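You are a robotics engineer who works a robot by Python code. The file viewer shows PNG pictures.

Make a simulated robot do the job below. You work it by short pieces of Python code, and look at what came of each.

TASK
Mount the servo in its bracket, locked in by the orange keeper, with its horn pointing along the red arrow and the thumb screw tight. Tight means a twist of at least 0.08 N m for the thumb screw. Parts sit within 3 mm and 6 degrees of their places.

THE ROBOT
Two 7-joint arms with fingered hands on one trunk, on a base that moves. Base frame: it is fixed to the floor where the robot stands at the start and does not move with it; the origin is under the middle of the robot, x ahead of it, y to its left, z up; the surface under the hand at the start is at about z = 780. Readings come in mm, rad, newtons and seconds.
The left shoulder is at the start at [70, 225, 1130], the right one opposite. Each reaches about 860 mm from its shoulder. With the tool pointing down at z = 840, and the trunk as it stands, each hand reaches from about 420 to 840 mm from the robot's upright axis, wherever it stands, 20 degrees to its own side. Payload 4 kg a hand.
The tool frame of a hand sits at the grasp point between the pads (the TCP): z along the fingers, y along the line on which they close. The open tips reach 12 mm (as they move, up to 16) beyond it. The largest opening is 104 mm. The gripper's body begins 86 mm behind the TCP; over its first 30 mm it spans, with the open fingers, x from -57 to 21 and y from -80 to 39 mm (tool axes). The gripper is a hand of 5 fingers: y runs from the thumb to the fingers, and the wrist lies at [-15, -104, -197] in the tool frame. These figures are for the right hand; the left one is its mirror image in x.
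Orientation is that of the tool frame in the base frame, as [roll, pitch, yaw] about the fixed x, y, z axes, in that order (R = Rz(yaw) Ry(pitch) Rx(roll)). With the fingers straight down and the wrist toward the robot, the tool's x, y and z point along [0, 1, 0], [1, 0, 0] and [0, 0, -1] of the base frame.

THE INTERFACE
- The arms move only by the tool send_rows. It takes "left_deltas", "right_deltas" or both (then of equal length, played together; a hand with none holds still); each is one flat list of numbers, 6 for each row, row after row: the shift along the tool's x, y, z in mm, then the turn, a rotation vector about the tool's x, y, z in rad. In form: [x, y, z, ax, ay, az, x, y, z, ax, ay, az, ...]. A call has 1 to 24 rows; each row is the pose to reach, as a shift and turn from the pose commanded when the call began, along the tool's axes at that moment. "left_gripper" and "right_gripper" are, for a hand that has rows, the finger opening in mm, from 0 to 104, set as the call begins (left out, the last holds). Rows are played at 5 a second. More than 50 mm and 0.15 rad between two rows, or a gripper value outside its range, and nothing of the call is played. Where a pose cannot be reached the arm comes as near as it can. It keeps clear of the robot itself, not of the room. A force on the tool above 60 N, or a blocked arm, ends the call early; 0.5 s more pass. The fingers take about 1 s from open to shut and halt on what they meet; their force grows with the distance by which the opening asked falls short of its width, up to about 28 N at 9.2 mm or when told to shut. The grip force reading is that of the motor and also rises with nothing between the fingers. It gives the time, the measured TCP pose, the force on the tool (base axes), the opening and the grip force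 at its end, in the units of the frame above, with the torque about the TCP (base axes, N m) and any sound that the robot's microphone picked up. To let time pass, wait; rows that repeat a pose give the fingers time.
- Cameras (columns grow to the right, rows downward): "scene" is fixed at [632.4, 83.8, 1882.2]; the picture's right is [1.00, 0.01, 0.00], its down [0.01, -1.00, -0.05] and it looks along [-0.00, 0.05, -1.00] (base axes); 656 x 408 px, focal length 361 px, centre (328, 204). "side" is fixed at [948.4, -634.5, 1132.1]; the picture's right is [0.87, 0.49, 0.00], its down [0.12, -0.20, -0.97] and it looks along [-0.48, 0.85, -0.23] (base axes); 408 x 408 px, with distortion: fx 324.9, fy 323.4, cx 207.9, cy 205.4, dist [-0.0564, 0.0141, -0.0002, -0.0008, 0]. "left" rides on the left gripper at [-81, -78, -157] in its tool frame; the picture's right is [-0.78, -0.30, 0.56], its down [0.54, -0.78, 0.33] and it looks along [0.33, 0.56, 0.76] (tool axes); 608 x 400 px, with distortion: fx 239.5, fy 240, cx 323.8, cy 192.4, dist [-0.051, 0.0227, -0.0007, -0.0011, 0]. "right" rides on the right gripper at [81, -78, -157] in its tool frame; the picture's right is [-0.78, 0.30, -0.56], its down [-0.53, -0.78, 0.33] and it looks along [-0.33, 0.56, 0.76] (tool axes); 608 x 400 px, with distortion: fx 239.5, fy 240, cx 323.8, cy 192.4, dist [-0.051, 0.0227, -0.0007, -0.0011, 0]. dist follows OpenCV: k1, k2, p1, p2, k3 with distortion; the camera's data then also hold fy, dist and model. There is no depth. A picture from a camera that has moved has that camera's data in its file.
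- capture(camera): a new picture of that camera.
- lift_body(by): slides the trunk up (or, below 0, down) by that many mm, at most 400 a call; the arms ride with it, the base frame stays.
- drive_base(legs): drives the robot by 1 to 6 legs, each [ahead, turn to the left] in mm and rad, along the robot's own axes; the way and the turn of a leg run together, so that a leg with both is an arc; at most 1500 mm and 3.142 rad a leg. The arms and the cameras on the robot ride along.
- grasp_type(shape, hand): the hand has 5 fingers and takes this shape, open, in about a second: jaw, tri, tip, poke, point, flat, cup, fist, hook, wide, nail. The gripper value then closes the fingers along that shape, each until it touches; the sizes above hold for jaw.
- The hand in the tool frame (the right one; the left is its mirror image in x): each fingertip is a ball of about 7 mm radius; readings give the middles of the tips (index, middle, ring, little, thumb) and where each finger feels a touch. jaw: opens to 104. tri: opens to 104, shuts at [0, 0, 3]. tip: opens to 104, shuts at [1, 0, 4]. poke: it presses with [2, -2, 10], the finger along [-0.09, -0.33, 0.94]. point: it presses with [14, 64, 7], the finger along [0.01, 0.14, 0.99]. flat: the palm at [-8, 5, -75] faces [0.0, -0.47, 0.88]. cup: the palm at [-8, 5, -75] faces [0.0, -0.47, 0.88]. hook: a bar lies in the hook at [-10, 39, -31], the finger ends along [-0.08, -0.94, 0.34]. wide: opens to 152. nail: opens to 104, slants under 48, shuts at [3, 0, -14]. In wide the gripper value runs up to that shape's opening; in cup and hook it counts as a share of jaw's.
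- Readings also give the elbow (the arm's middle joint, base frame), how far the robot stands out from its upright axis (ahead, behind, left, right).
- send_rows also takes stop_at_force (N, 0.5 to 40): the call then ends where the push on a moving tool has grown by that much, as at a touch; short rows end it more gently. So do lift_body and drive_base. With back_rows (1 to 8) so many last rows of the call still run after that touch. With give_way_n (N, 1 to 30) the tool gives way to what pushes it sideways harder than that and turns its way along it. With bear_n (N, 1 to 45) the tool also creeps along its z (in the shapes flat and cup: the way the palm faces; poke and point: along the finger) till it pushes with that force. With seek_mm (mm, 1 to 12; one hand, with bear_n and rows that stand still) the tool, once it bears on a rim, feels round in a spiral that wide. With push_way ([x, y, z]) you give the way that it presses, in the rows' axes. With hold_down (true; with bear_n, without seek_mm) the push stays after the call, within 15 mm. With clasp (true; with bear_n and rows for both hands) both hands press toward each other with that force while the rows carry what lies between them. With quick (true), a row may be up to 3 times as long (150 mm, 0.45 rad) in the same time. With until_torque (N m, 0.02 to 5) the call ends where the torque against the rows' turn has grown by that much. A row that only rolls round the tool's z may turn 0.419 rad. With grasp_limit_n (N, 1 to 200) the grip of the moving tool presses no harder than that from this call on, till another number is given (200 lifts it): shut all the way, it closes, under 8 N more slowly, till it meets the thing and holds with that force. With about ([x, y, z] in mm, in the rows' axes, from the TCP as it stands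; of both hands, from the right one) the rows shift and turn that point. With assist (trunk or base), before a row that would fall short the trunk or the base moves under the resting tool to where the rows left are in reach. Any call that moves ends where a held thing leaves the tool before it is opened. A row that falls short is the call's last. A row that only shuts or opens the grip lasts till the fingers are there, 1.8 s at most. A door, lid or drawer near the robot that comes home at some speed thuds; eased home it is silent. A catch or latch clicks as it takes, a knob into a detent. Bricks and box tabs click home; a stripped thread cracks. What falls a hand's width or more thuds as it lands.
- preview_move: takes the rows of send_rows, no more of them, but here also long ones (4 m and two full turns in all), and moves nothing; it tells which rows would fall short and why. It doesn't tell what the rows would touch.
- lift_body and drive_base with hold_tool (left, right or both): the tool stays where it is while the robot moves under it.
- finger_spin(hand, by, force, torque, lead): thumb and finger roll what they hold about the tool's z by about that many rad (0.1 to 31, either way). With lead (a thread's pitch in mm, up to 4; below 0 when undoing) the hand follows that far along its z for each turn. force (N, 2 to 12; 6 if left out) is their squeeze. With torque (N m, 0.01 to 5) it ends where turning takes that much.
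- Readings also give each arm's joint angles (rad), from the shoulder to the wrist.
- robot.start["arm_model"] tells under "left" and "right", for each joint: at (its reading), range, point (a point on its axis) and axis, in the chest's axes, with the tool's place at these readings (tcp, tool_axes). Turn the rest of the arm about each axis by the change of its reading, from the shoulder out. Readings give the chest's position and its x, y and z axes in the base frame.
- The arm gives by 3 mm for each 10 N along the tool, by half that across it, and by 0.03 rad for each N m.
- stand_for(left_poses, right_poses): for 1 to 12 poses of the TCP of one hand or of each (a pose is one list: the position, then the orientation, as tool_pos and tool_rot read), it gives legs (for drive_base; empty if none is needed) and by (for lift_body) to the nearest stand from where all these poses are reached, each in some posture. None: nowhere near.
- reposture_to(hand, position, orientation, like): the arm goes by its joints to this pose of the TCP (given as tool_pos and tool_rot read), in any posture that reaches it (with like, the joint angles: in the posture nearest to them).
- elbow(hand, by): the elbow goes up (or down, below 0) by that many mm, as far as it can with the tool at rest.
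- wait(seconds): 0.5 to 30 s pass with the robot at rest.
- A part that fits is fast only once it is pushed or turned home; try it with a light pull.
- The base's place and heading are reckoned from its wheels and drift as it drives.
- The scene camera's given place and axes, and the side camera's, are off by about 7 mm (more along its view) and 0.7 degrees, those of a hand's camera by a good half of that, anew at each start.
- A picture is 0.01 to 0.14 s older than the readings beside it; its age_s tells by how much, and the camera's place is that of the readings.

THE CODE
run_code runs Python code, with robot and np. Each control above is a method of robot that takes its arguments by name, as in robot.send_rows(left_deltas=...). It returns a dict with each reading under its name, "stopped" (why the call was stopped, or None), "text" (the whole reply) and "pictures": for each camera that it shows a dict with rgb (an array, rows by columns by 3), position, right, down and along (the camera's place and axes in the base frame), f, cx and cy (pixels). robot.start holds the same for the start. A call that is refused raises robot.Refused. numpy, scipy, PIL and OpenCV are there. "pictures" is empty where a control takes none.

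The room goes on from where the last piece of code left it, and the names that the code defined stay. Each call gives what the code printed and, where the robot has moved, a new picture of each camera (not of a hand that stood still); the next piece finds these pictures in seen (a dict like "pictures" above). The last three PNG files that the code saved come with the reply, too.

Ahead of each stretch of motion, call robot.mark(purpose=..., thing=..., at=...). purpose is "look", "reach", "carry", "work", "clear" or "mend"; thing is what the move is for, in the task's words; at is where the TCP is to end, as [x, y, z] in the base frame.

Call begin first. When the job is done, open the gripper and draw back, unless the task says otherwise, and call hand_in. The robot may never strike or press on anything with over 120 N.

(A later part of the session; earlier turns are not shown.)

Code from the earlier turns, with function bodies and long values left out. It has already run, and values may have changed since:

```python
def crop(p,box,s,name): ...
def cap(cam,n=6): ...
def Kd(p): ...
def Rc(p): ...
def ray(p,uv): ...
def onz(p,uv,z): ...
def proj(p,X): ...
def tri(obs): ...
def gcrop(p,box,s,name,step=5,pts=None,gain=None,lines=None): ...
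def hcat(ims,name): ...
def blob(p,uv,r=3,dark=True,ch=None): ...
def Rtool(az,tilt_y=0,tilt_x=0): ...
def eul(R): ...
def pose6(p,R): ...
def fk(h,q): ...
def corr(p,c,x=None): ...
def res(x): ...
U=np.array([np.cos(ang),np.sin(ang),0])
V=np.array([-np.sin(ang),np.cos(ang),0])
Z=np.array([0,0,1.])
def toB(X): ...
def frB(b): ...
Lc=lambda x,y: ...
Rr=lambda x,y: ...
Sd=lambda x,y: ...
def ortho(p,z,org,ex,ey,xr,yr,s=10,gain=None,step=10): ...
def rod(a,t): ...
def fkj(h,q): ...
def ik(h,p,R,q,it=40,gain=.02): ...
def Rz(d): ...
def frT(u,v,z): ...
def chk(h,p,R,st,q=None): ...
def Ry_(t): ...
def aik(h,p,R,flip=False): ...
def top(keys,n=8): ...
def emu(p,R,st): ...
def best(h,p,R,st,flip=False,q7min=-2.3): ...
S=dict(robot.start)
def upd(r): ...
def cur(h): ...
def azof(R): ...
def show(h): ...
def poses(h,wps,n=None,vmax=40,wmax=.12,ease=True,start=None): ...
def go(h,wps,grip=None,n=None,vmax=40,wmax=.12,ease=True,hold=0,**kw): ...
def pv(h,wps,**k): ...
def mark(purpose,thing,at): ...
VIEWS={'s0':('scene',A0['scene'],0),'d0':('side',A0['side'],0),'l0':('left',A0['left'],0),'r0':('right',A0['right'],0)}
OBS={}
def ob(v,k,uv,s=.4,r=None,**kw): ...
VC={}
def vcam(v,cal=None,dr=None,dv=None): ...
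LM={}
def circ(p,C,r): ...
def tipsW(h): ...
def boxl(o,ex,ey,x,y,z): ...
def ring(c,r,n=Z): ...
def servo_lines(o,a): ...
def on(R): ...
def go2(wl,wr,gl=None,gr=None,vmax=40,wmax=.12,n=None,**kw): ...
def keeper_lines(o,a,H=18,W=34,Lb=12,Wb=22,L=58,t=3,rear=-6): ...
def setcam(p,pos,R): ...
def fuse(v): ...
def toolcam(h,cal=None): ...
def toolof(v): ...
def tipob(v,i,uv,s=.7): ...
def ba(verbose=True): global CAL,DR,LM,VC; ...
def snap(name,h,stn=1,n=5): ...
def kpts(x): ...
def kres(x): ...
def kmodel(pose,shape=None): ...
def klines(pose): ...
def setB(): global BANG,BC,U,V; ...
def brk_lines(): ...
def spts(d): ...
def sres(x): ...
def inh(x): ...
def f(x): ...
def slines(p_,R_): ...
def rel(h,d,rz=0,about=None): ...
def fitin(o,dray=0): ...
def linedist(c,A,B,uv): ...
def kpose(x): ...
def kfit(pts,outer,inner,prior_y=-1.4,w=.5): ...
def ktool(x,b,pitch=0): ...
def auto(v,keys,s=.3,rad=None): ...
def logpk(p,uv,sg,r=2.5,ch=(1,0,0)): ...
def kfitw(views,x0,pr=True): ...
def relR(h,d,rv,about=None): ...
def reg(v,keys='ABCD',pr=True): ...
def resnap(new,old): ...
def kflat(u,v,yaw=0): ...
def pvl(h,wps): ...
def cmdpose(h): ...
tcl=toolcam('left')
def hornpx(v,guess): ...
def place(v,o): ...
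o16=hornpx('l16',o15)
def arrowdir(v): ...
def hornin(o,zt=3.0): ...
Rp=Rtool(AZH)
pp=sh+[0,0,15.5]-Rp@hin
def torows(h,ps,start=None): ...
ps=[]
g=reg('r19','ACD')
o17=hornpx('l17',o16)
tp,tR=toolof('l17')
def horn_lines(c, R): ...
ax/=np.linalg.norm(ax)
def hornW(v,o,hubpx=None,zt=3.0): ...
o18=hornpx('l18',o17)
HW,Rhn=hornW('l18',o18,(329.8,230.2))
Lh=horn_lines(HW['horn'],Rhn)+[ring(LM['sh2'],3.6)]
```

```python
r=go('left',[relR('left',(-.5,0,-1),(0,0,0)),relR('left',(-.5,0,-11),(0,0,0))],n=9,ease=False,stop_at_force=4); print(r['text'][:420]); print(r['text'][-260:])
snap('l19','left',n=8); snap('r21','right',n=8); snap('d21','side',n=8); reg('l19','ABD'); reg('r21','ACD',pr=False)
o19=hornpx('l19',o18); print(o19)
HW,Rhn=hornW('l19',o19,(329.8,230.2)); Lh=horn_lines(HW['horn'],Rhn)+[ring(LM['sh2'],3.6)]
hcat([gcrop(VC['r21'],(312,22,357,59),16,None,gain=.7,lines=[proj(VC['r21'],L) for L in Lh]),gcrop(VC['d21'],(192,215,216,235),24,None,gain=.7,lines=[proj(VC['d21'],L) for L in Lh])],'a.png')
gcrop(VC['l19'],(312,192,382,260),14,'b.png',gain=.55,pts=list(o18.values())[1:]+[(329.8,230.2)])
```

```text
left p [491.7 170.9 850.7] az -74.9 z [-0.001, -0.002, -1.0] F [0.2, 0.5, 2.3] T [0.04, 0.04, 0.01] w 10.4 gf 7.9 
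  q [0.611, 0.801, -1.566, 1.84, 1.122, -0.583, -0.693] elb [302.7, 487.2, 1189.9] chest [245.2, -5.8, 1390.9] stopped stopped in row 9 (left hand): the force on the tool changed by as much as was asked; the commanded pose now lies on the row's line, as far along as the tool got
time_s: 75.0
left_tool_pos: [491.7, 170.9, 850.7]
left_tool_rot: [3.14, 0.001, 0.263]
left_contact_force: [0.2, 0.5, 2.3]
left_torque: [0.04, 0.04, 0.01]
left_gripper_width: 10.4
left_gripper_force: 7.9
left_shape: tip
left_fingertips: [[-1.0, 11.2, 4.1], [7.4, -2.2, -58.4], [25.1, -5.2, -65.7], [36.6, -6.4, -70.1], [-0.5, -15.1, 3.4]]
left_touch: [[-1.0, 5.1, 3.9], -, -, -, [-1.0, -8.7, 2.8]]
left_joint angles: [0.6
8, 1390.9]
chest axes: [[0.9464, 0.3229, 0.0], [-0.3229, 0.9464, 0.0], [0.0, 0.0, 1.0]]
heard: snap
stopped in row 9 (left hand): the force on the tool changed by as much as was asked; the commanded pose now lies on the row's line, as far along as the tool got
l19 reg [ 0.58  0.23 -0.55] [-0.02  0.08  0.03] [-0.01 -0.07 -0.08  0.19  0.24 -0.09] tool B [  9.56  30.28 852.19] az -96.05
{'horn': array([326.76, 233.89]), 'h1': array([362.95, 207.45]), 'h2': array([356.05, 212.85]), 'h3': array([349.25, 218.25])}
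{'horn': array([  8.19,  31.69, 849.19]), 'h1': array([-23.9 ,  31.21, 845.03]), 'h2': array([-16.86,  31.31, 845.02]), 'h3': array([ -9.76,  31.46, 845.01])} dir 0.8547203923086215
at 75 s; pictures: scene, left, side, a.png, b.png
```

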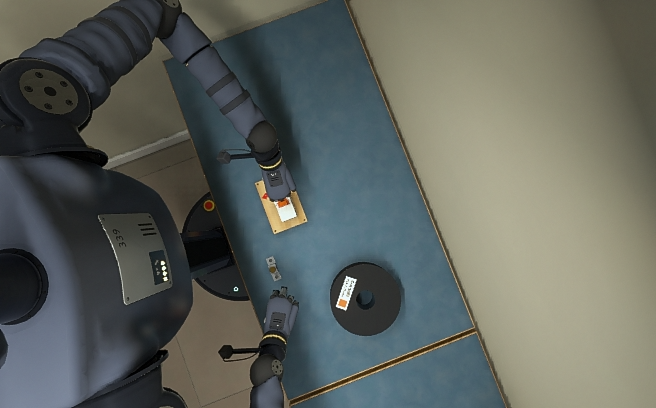

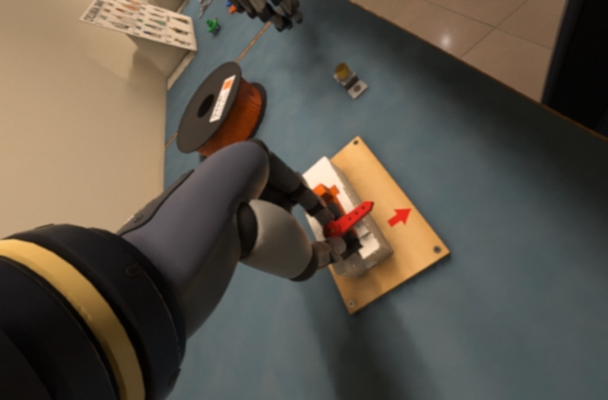

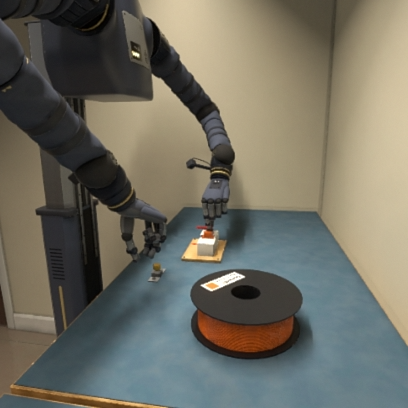

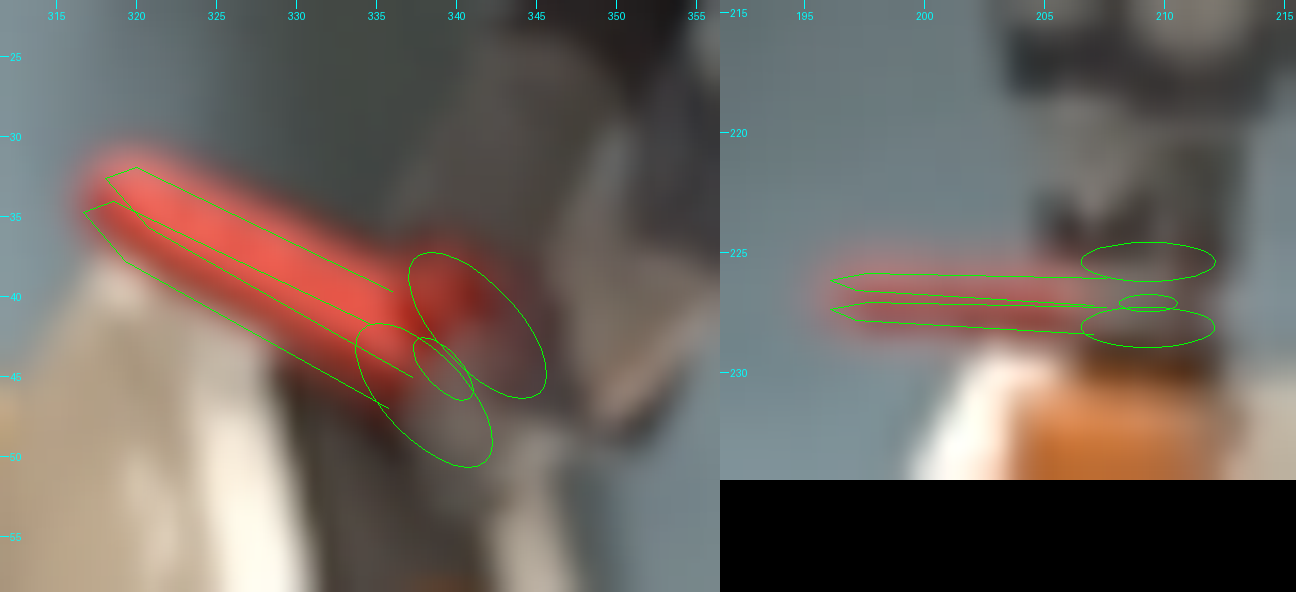

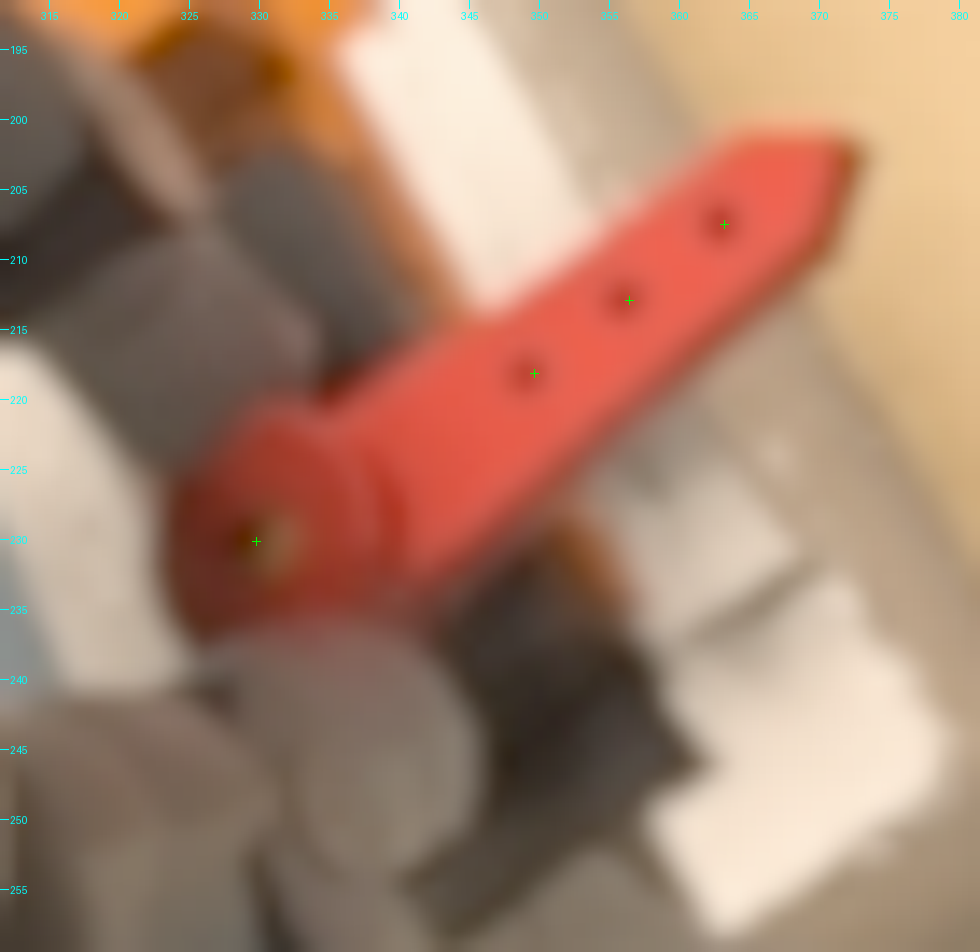

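```python
hcat([gcrop(VC['r21'],(255,145,297,215),12,None,gain=.7),gcrop(VC['l19'],(325,55,375,105),14,None,gain=.7)],'a.png')
hcat([gcrop(VC['l6'],(505,262,608,350),8,None,gain=.7,step=10),gcrop(VC['d21'],(143,255,171,288),18,None,gain=.7)],'b.png')
print(LM['H1'],LM['H2'])
```

```text
[462.09 -34.74 784.05] [480.45 -82.66 784.05]
at 75 s; pictures: a.png, b.png
```

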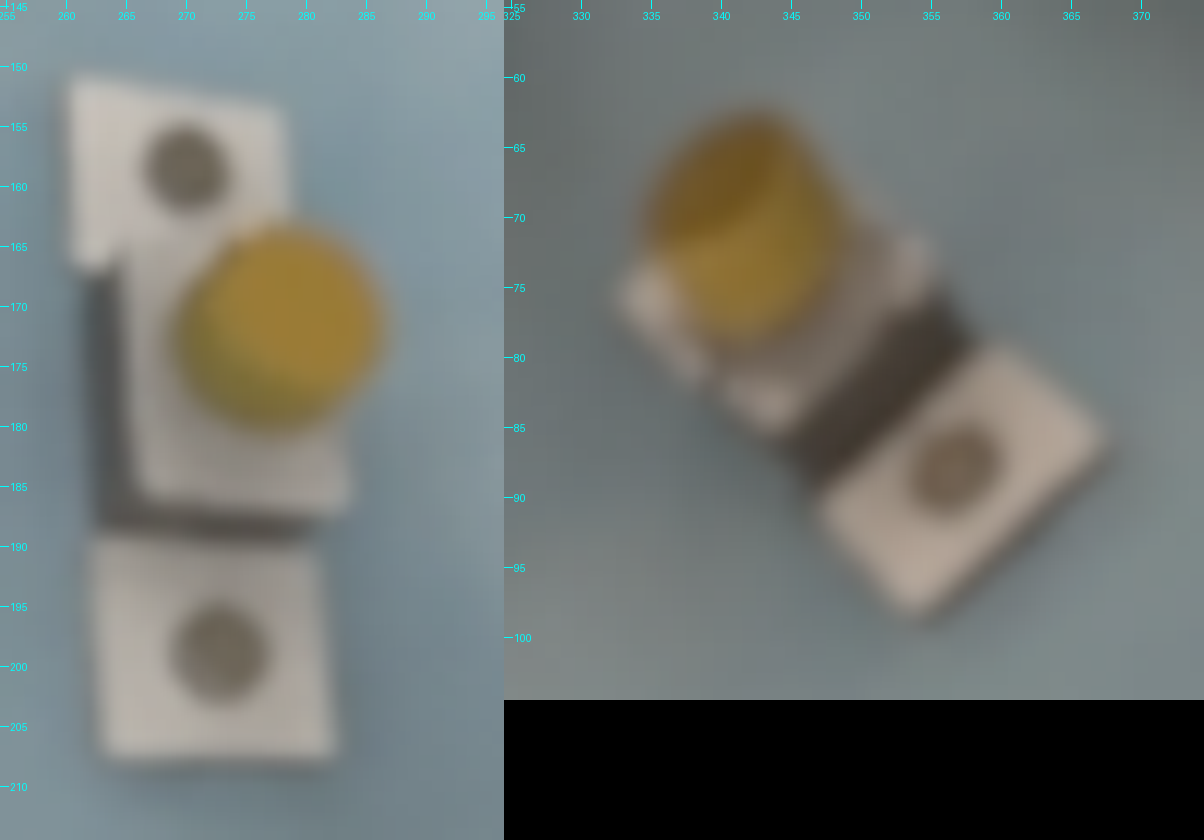

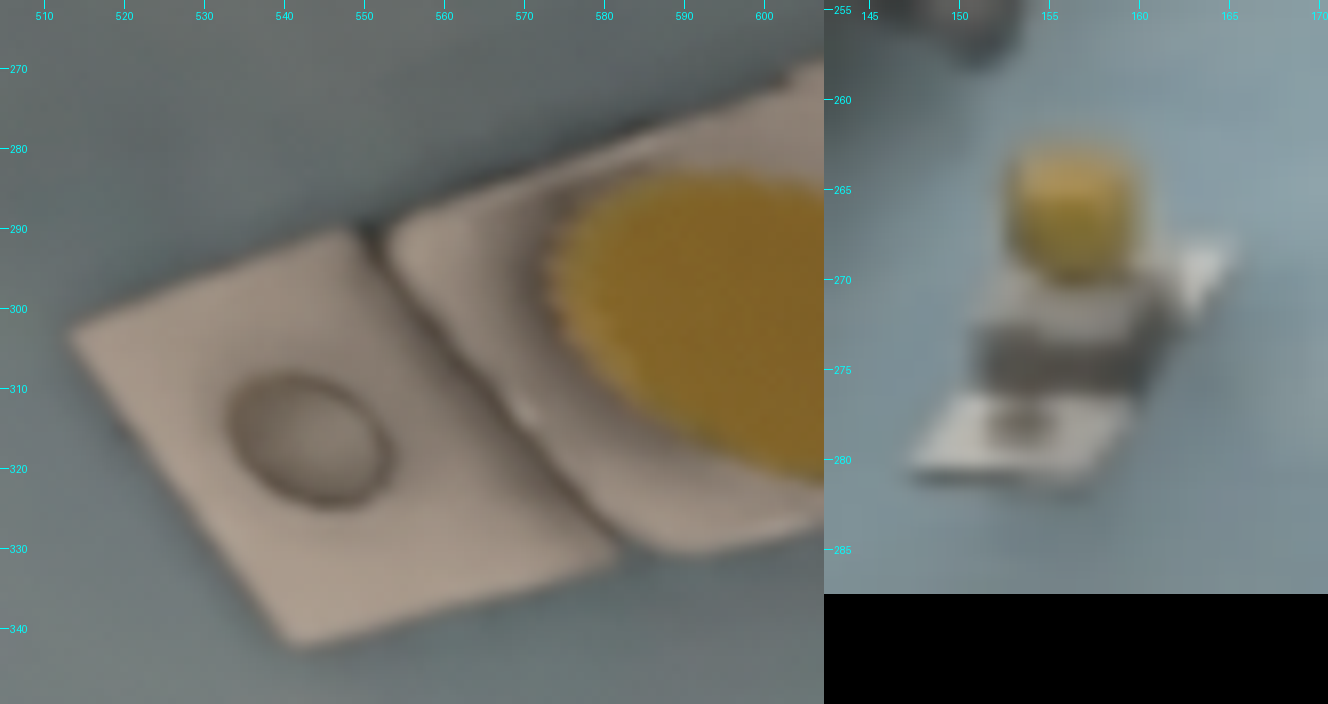

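```python
X,e=tri([(VC['r21'],np.array([279.3,170.3])),(VC['l19'],np.array([340,66.8])),(VC['d21'],np.array([156.3,263.9]))]); print(X,e)
X2,e=tri([(VC['r21'],np.array([266,186.3])),(VC['l19'],np.array([348.5,69]))]); 
X3,e=tri([(VC['r21'],np.array([264.5,164.5])),(VC['l19'],np.array([356,73]))]); print(X3,e)
kn=(LM['H1']+LM['H2'])/2; kn[2]=X[2]; print(kn)
def knob(c,r=8,h=11): return [ring(c,r),ring(c-h*Z,r)]
Lk=knob(X)
hcat([gcrop(VC['r21'],(262,155,292,190),16,None,gain=.7,lines=[proj(VC['r21'],L) for L in Lk]),gcrop(VC['l19'],(328,57,358,88),16,None,gain=.7,lines=[proj(VC['l19'],L) for L in Lk]),gcrop(VC['d21'],(147,258,167,280),20,None,gain=.7,lines=[proj(VC['d21'],L) for L in Lk])],'a.png')
KN=X.copy()
```

```text
[470.95 -59.17 809.01] [array([ 0.56, -0.56]), array([-0.26,  0.33]), array([-0.46,  0.22])]
[455.92 -51.8  793.07] [array([-0.21, -0.07]), array([-0.17,  0.07])]
[471.27 -58.7  809.01]
at 75 s; pictures: a.png
```

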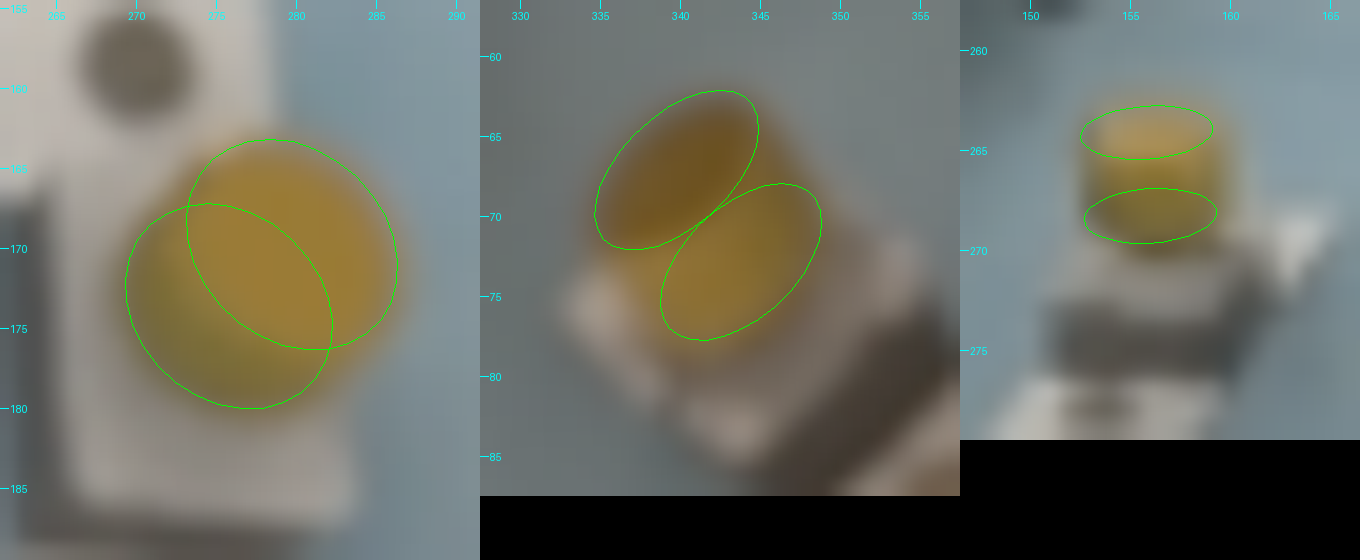

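```python
mark('work','horn',cur('left')[0])
r=go('left',[relR('left',(0,0,-2),(0,0,0))],n=2,ease=False,hold=1,stop_at_force=8); print([l for l in r['text'].split('\n') if 'heard' in l or 'left_mean' in l])
mark('reach','thumb screw',KN-[0,0,1])
upd(robot.grasp_type(shape='tip',hand='right'))
p0,R0_=cur('left'); c0=(p0-[0,0,2.5],R0_)
pw=frB([55,125,900])
pl_=[(p0,R0_),(p0+[0,0,5],R0_)]+poses('left',[(p0+[0,0,28],R0_),(pw,R0_)],7,start=(p0+[0,0,5],R0_))
Rs=Rtool(81); pre=KN+[0,0,25]
pr_=poses('right',[(pre-15*V+[0,0,14],Rs),(pre,Rs)],9)
r=upd(robot.send_rows(left_deltas=torows('left',pl_,c0),right_deltas=torows('right',pr_),left_gripper=27,right_gripper=36)); show('left'); show('right'); print(S['right_fingertips'])
snap('l20','left',n=8); snap('r22','right',n=8); snap('s22','scene',n=8)
gcrop(VC['l20'],(325,90,450,230),9,'a.png',step=10,gain=.8)
gcrop(VC['r22'],(265,185,345,285),11,'b.png',gain=.7,lines=[proj(VC['r22'],L) for L in knob(KN,8.5,12)])
```

```text
left p [491.3 171.4 851.4] az -74.9 z [0.002, -0.002, -1.0] F [0.7, 0.2, 5.3] T [0.03, -0.01, -0.02] w 10.5 gf 8.3 
  q [0.611, 0.799, -1.566, 1.838, 1.124, -0.581, -0.695] elb [297.3, 485.8, 1191.7] chest [245.0, -5.8, 1391.0] stopped None
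[]
left p [497.8 276.2 900.6] az -74.9 z [-0.001, -0.002, -1.0] F [-0.1, -0.4, -0.3] T [0.03, -0.03, 0.01] w 26.1 gf 0.1 
  q [0.71, 1.051, -1.497, 1.874, 1.564, -0.653, -1.1] elb [262.1, 531.9, 1254.9] chest [245.2, -5.7, 1390.9] stopped None
right p [471.  -58.6 835.1] az 81.1 z [0.002, -0.001, -1.0] F [-0.1, 0.8, 0.2] T [0.0, -0.02, -0.01] w 38.0 gf 0.1 
  q [0.403, 0.96, -1.758, 2.04, -0.26, -0.536, 0.852] elb [540.3, -415.6, 1199.1] chest [245.2, -5.7, 1390.9] stopped None
[[0.9, 24.9, 3.7], [-8.5, -4.1, -47.8], [-24.9, -6.1, -54.6], [-37.1, -8.4, -62.1], [-0.2, -26.5, 2.9]]
at 79 s; pictures: scene, right, left, side, a.png, b.png
```

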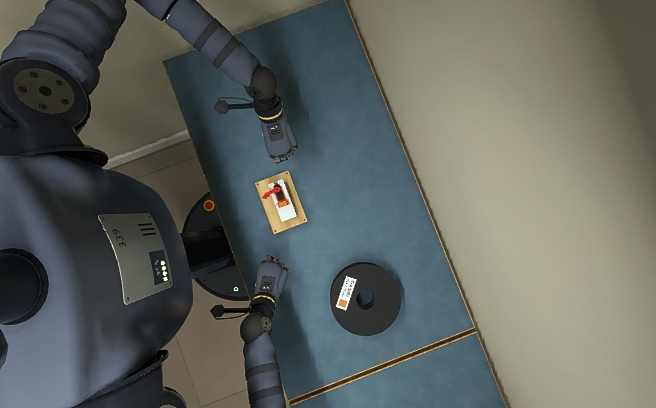

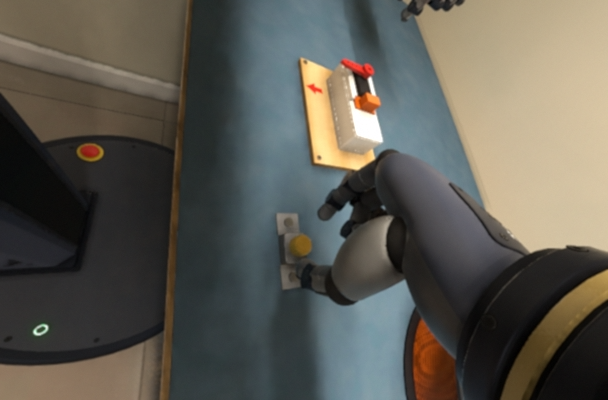

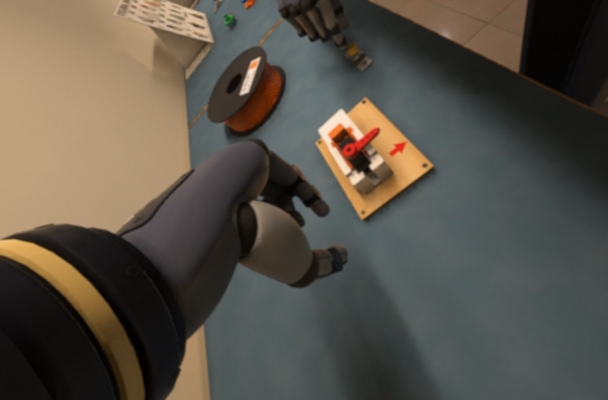

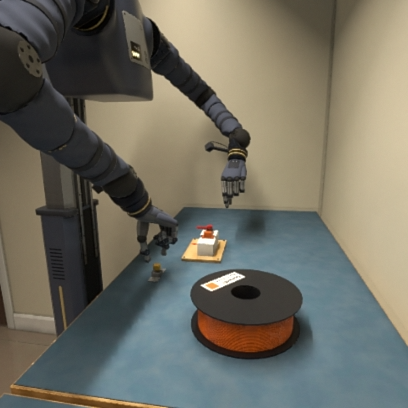

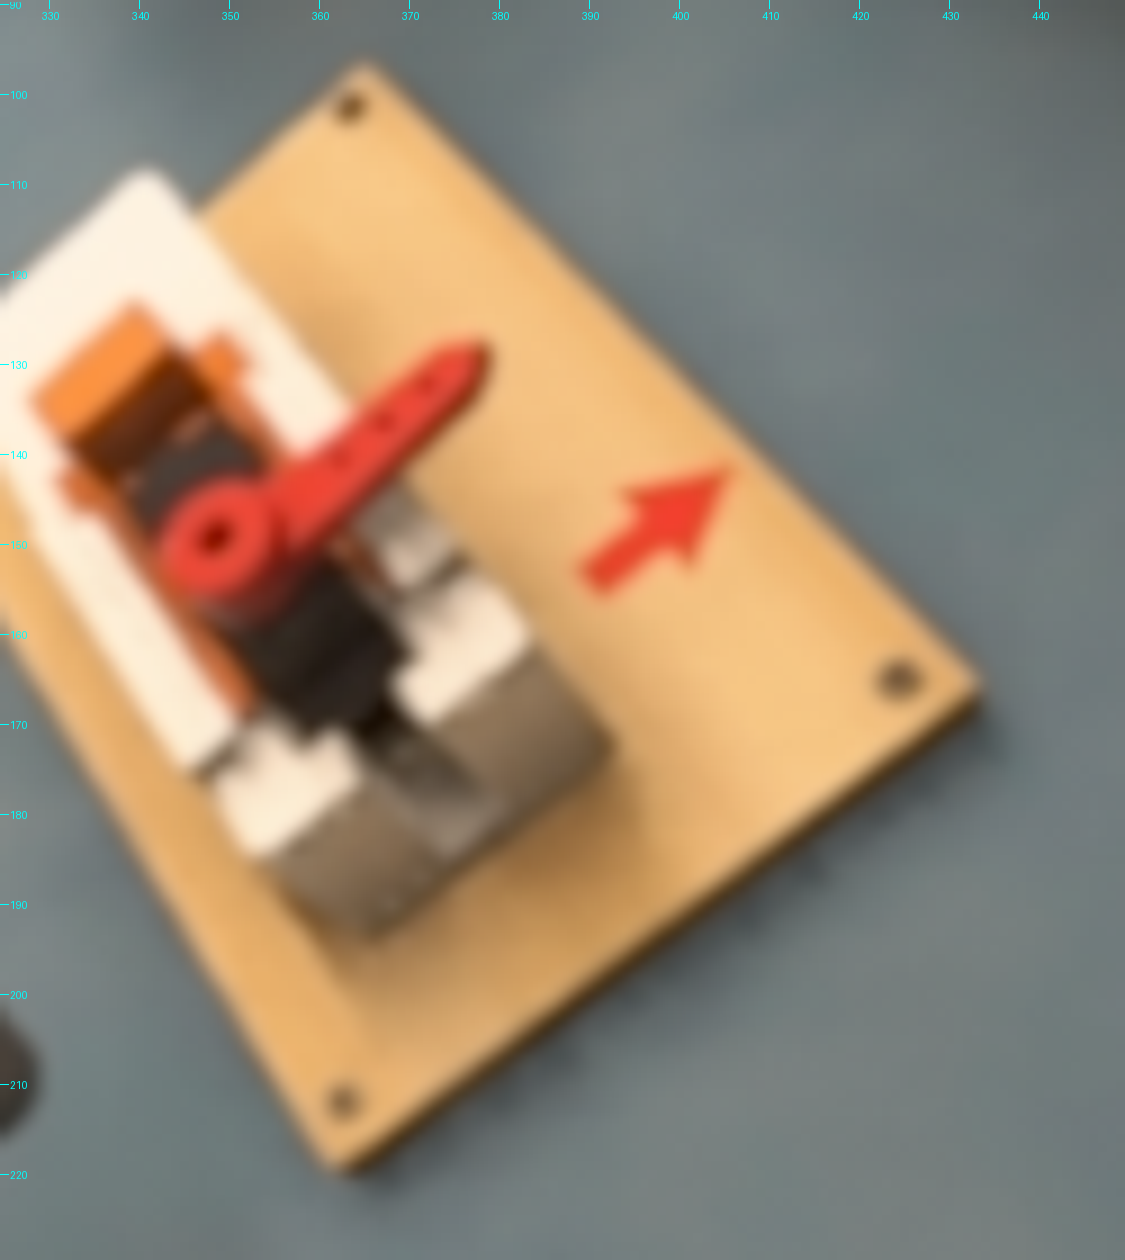

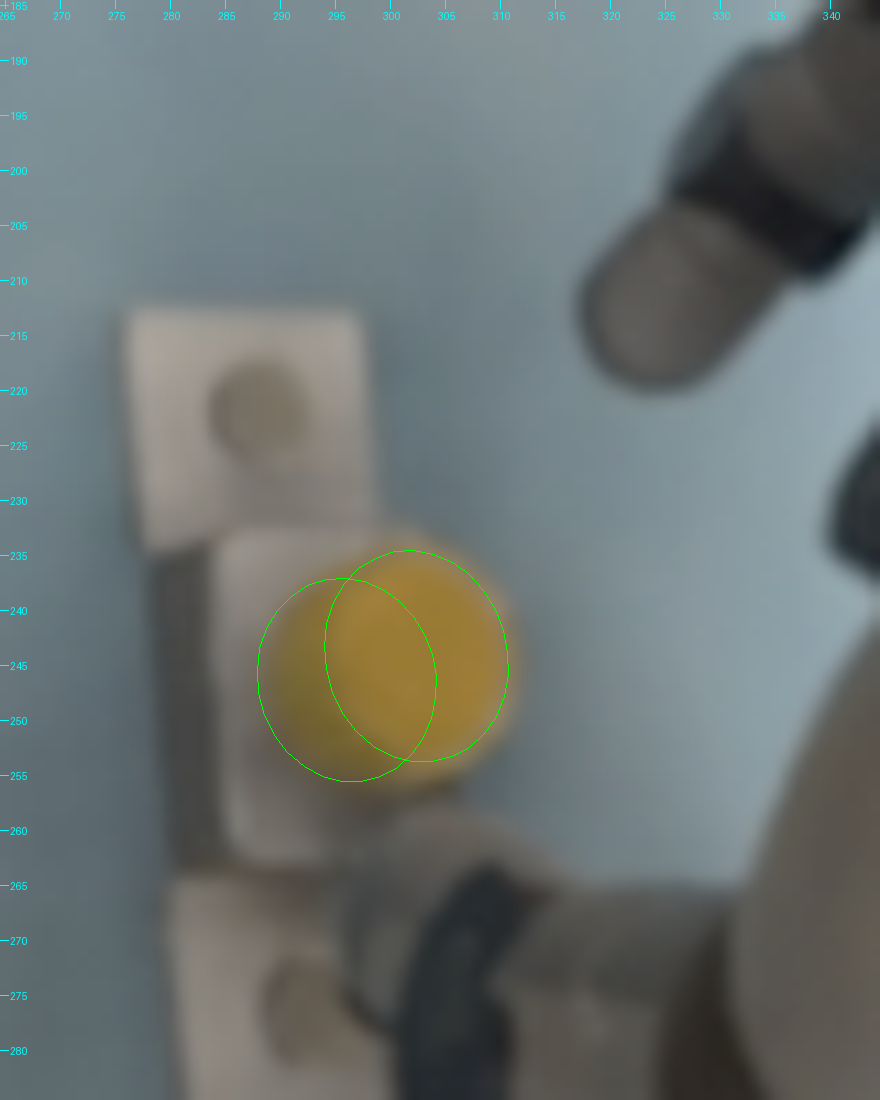

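```python
g=reg('l20','ABD')
for k in g: ob('l20',k,g[k],.3)
c0_=vcam('r22'); 
for k in 'AD': ob('r22',k,logpk(VIEWS['r22'][1],proj(c0_,LM[k])[0],1.4,3),.3)
ob('r22','H1',(288,221.7),.4); ob('r22','knob',(302.9,244.6),.4); ob('r12','knob',(279.3,170.3),.5); ob('l17','knob',(341.5,67.6),5); del OBS['l17','knob']; ob('d12','knob',(156.3,263.9),.4)
print(ob('l20','hub',(348.3,148.9),.3,2.5,ch=(1,0,0)))
gcrop(VC['r22'],(332,50,390,122),14,'a.png',gain=.8)
ob('r22','hub',logpk(VIEWS['r22'][1],(368.5,68.5),1.1,2.5),.4); print(OBS['r22','hub'])
ba(False); setB(); RB=np.array([U,V,Z]).T; tcl=toolcam('left'); tc=toolcam('right'); KN=LM['knob']; print(KN,'hub',toB(LM['hub']),'shaft',toB(LM['sh2']))
tp,tR=toolof('r22'); d=tR.T@(KN-tp); print('knob in tool',d)
```

```text
l20 reg [ 0.1   0.36 -0.27] [-0.03  0.04  0.04] [-0.   -0.11 -0.14  0.25  0.21 -0.07] tool B [ 53.82 125.69 900.63] az -96.05
[348.56 149.29]
(array([369.05,  68.55]), 0.4)
cost 36.1 397
d0 {'kRF': [-0.8, 0.2]}
l6 {'sh2': [-1.1, -0.2]}
r1 {'or': [-0.5, -0.6]}
r10 {'sh2': [-0.5, 0.4]}
r2 {'C': [-1.0, 0.1]}
[492.51 140.18   0.  ] 21.112246856200763
[471.24 -59.64 809.04] hub [  8.23  32.22 850.25] shaft [  8.19  31.9  843.8 ]
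knob in tool [-0.74 -0.62 26.35]
at 79 s; pictures: a.png
```

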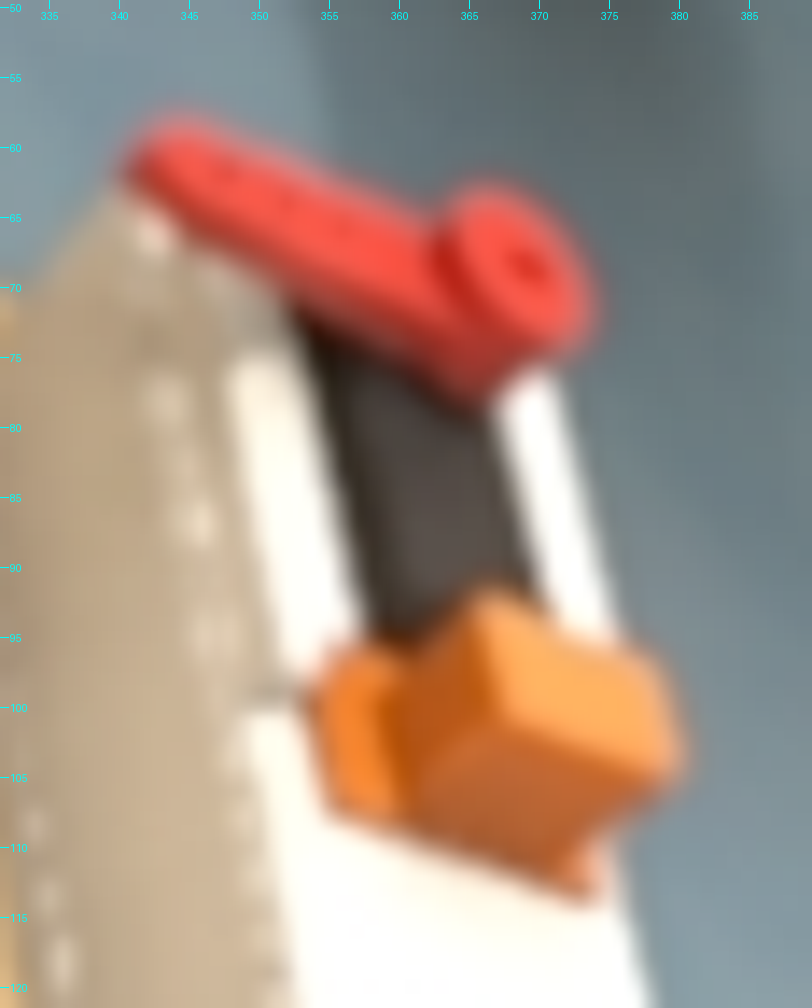

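```python
p0,R0_=cur('right'); tgt=p0+R0_@np.array([-1.1,-0.3,27.2])
r=go('right',[(tgt,R0_)],n=4,grip=30)
snap('r23','right',n=6)
gcrop(VC['r23'],(285,190,350,270),12,'a.png',gain=.7,lines=[proj(tc,L) for L in [ring(np.array([.35,-.3,-1]),8.7),ring(np.array([.35,-.3,11]),8.7)]]); print(S['right_fingertips'],S.get('right_touch'))
```

```text
right p [473.9 -59.9 806.5] az 81.1 z [0.002, -0.001, -1.0] F [0.3, 0.0, -0.3] T [0.0, 0.0, 0.02] w 28.0 gf 0.0 
  q [0.377, 0.911, -1.751, 1.925, -0.323, -0.478, 0.911] elb [537.1, -405.4, 1188.6] chest [245.8, -5.8, 1390.8] stopped None
[[0.0, 22.0, 4.1], [-8.5, -4.1, -47.8], [-24.9, -6.1, -54.6], [-37.1, -8.4, -62.1], [0.4, -21.7, 3.1]] [[10.2, 10.0, 7.9], None, None, None, [-0.6, -10.7, 11.8]]
at 80 s; pictures: scene, right, side, a.png
```

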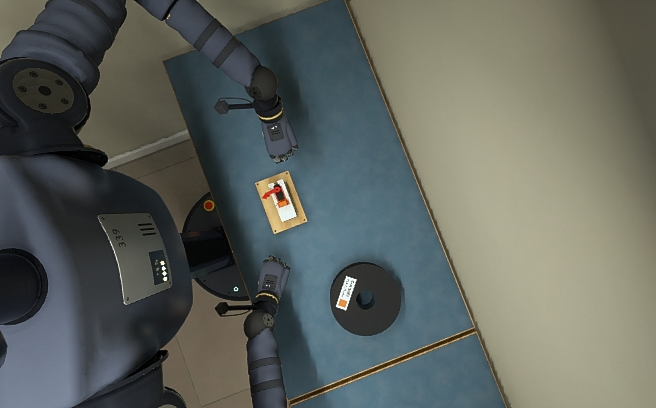

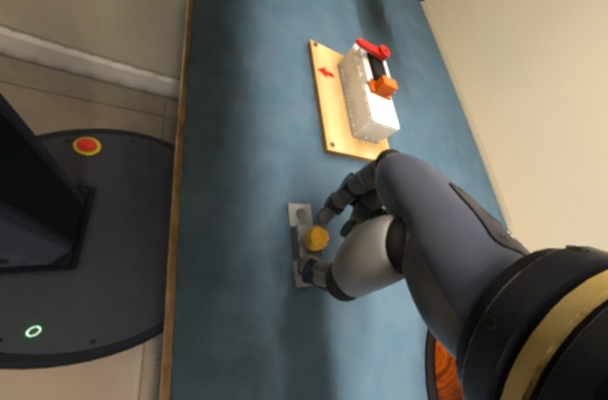

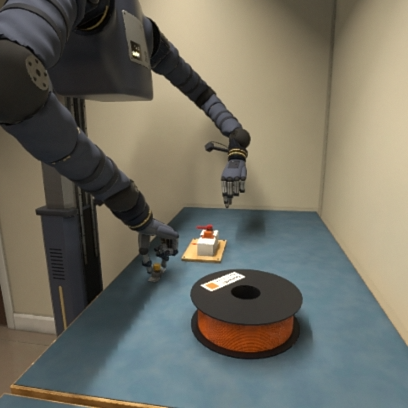

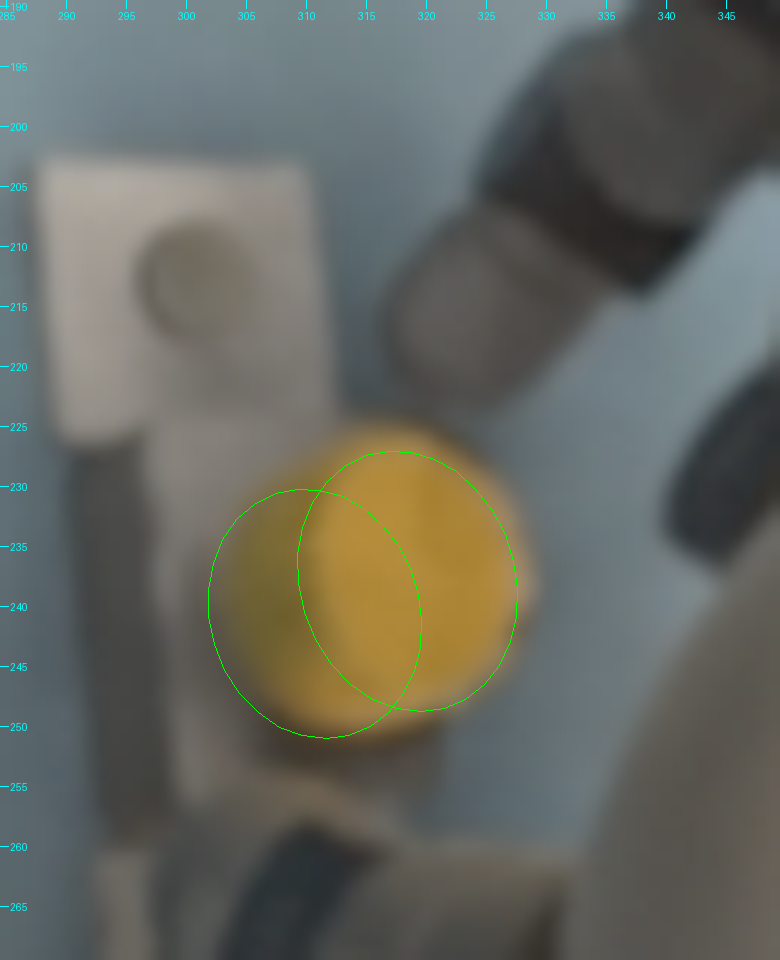

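```python
def upd(r):
    for k in ['left_touch','right_touch']:
        if 'time_s' in r: S.pop(k,None)
    S.update({k:v for k,v in r.items() if k!='pictures'})
    for l in r['text'].split('\n'):
        if l.startswith('heard'): print('>>',l)
    return r
r=upd(robot.send_rows(right_deltas=[0,0.7,-0.3,0,0,0],right_gripper=0,grasp_limit_n=8)); show('right'); print(S['right_fingertips'],S.get('right_touch'))
snap('r24','right',n=6)
mark('carry','thumb screw',LM['hub']+[0,0,20])
p0,R0_=cur('right')
r=go('right',[(p0+[0,0,24],R0_)],n=6,ease=False,stop_at_force=4); print(S['right_fingertips'],S.get('right_touch'))
snap('r25','right',n=6); snap('d25','side',n=8); snap('l25','left',n=8)
ln=[proj(tc,L) for L in [ring(np.array([.35,-.3,-1]),8.7),ring(np.array([.35,-.3,11]),8.7)]]
hcat([gcrop(VC['r24'],(285,205,340,265),12,None,gain=.7,lines=ln),gcrop(VC['r25'],(285,205,340,265),12,None,gain=.7,lines=ln)],'a.png')
hcat([gcrop(VC['d25'],(140,240,172,285),18,None,gain=.7),gcrop(VC['l25'],(330,25,378,75),16,None,gain=.7)],'b.png')
```

```text
right p [474.4 -58.7 807.4] az 81.1 z [0.002, -0.001, -1.0] F [-0.6, 0.1, 0.1] T [-0.01, 0.02, 0.02] w 12.1 gf 3.4 
  q [0.379, 0.909, -1.752, 1.929, -0.319, -0.482, 0.908] elb [536.2, -407.1, 1184.3] chest [245.7, -5.9, 1390.8] stopped None
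[[0.7, 13.6, 3.3], [-8.3, -4.1, -52.9], [-25.7, -7.6, -61.3], [-35.7, -7.4, -67.0], [0.0, -14.8, 3.2]] [[2.4, 8.7, 3.6], None, None, None, [1.1, -8.6, 3.5]]
right p [473.4 -59.8 832.4] az 81.2 z [0.002, -0.001, -1.0] F [0.6, 0.5, 0.2] T [0.0, 0.03, -0.01] w 11.1 gf 3.4 
  q [0.414, 0.953, -1.77, 2.023, -0.271, -0.525, 0.869] elb [544.4, -415.4, 1196.9] chest [245.7, -5.8, 1390.8] stopped None
[[-0.7, 14.2, 5.2], [-7.8, -4.2, -55.0], [-24.8, -6.0, -62.4], [-36.2, -6.4, -67.8], [0.0, -14.8, 3.2]] [[0.7, 9.4, 4.0], None, None, None, [1.6, -9.0, 3.2]]
at 83 s; pictures: scene, right, side, a.png, b.png
```

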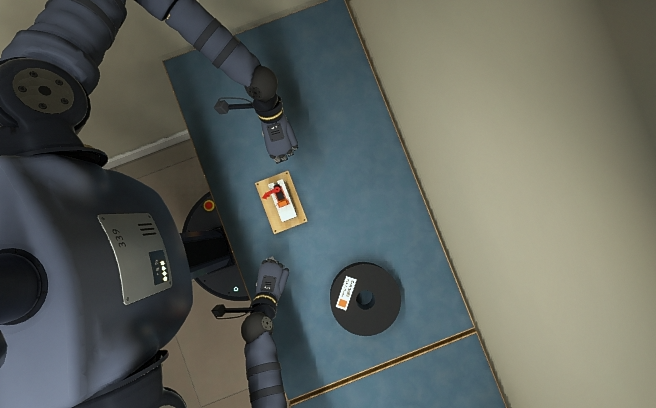

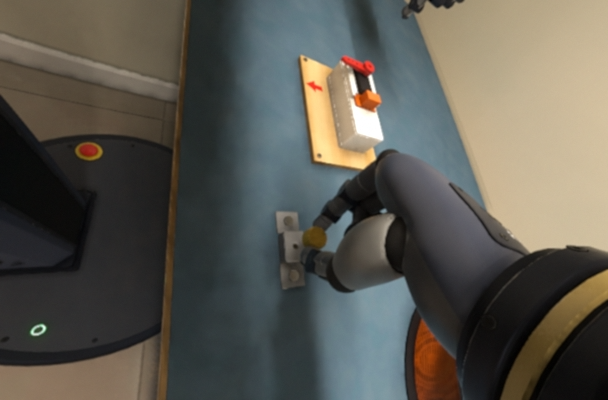

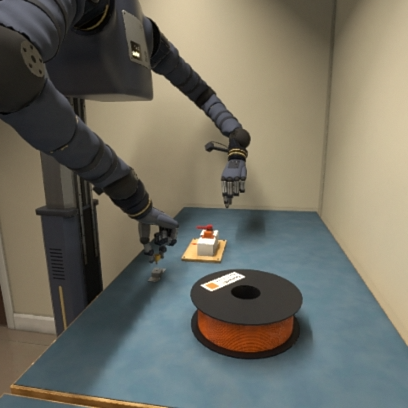

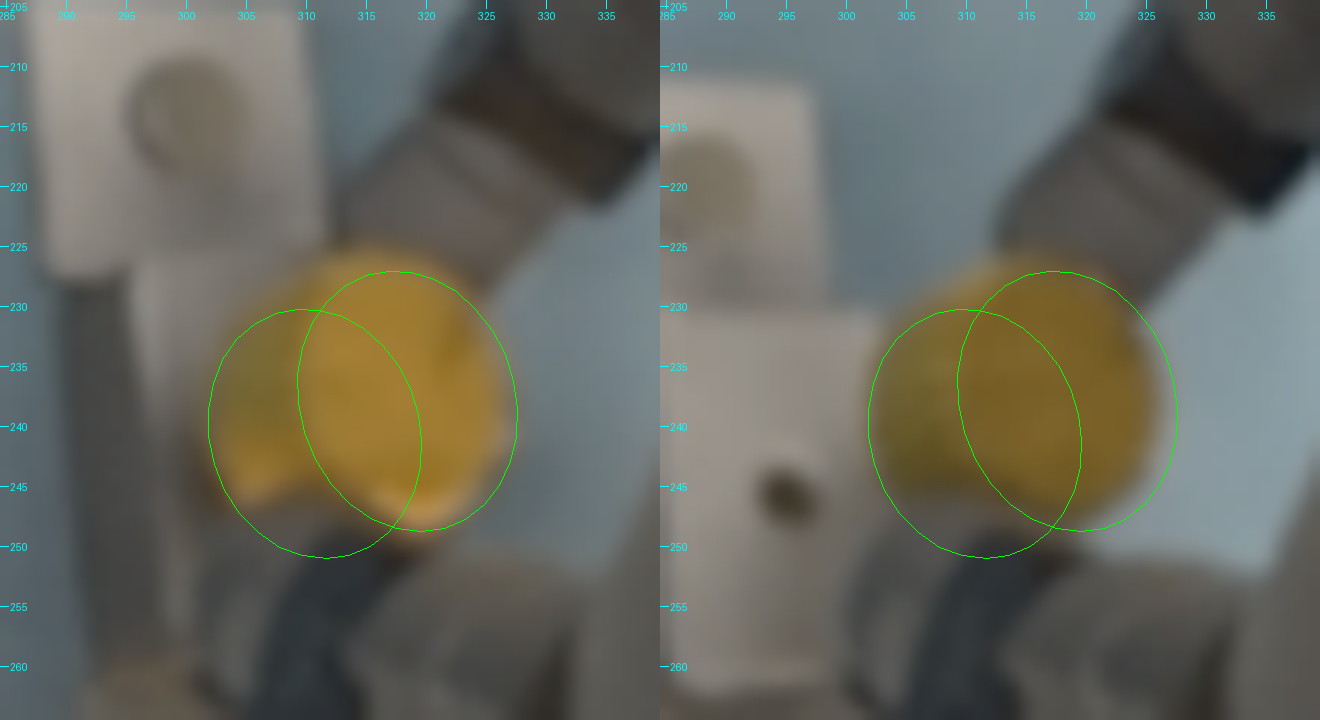

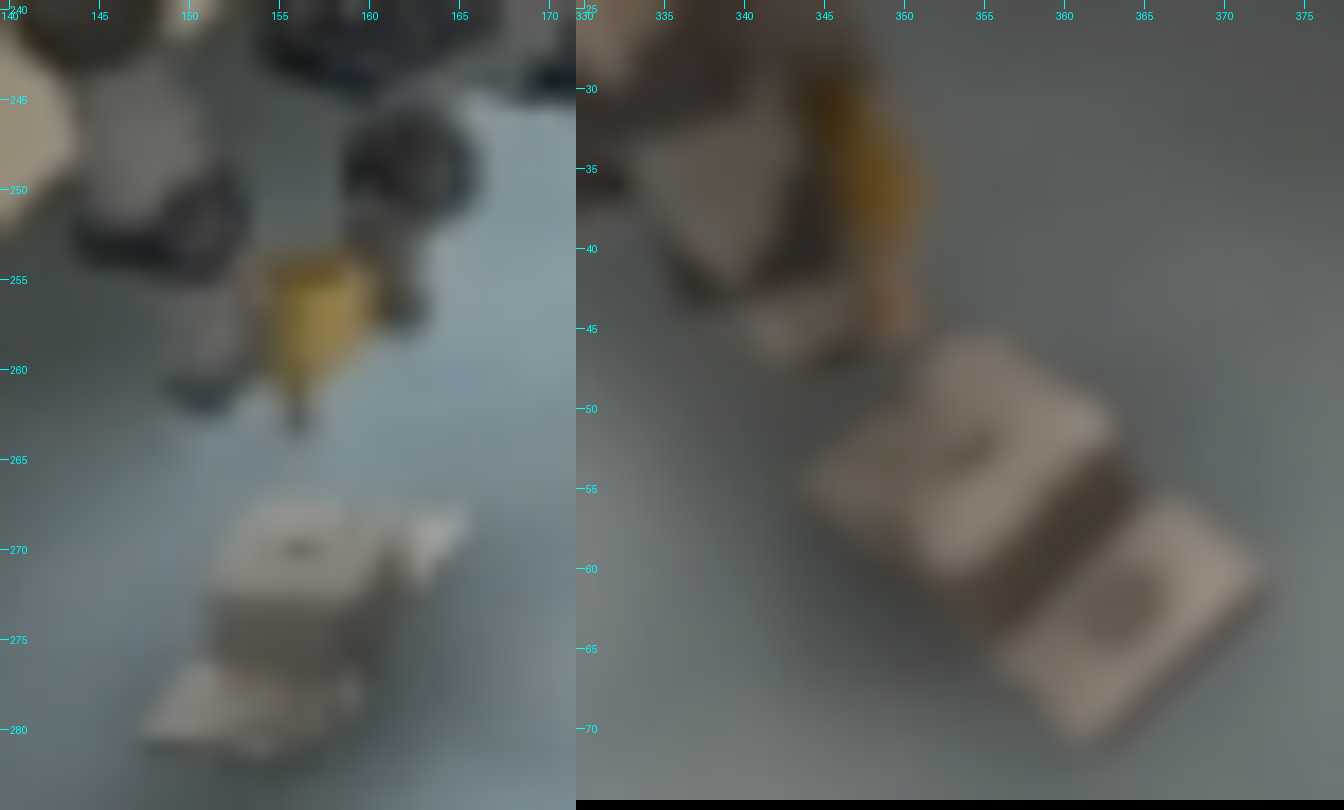

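```python
def chroma(p):
    a=p['rgb'].astype(float); return (a[...,0]-a[...,2])
def cimg(p,box,s,lo=-10,hi=70,lines=None):
    q=dict(p); c=np.clip((chroma(p)-lo)/(hi-lo),0,1)*255; q['rgb']=np.repeat(c[...,None],3,2).astype(np.uint8); return gcrop(q,box,s,None,lines=lines)
hcat([cimg(VC[v],(296,218,334,256),12,hi=h) for v,h in [('r23',125),('r24',115),('r25',85)]],'a.png')
d0=VC['d21']; diff=dict(VC['d25'])
hcat([gcrop(VC['d25'],(146,248,168,274),28,None,gain=1,step=2),cimg(VC['d25'],(146,248,168,274),28,lo=-30,hi=70)],'b.png')
tp,tR=toolof('r25'); print(tp,proj(VC['d25'],[tp+tR@np.array([0,0,z]) for z in(-1,11,24)]),proj(VC['d25'],[tp+tR@np.array([2,0,z]) for z in(-1,11,24)]))
print(proj(VC['d25'],[KN,KN-16*Z]))
print(np.round(VC['d25']['rgb'][256:267,152:161].mean(2)).astype(int))
```

```text
[472.46 -58.97 831.72] [[156.07 255.09]
 [156.26 259.7 ]
 [156.46 264.65]] [[155.51 254.89]
 [155.7  259.49]
 [155.9  264.44]]
[[155.87 264.14]
 [156.13 270.17]]
[[ 62  55  58  51  57  71  80  81  59]
 [ 63  54  49  51  58  75  83  80  58]
 [ 66  54  45  50  62  75  83  84  78]
 [ 61  50  44  50  61  76  84  92 101]
 [ 48  43  47  52  56  73  91 104 107]
 [ 40  56  74  66  56  83 104 110 110]
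 [ 51  87  98  82  61  89 109 110 110]
 [ 81  96  97  84  63  86 108 110 109]
 [ 95  95  96  92  85  96 107 109 107]
 [ 96  95  95  96  99 102 107 108 107]
 [ 96  95  96  98 101 103 106 107 106]]
at 83 s; pictures: a.png, b.png
```

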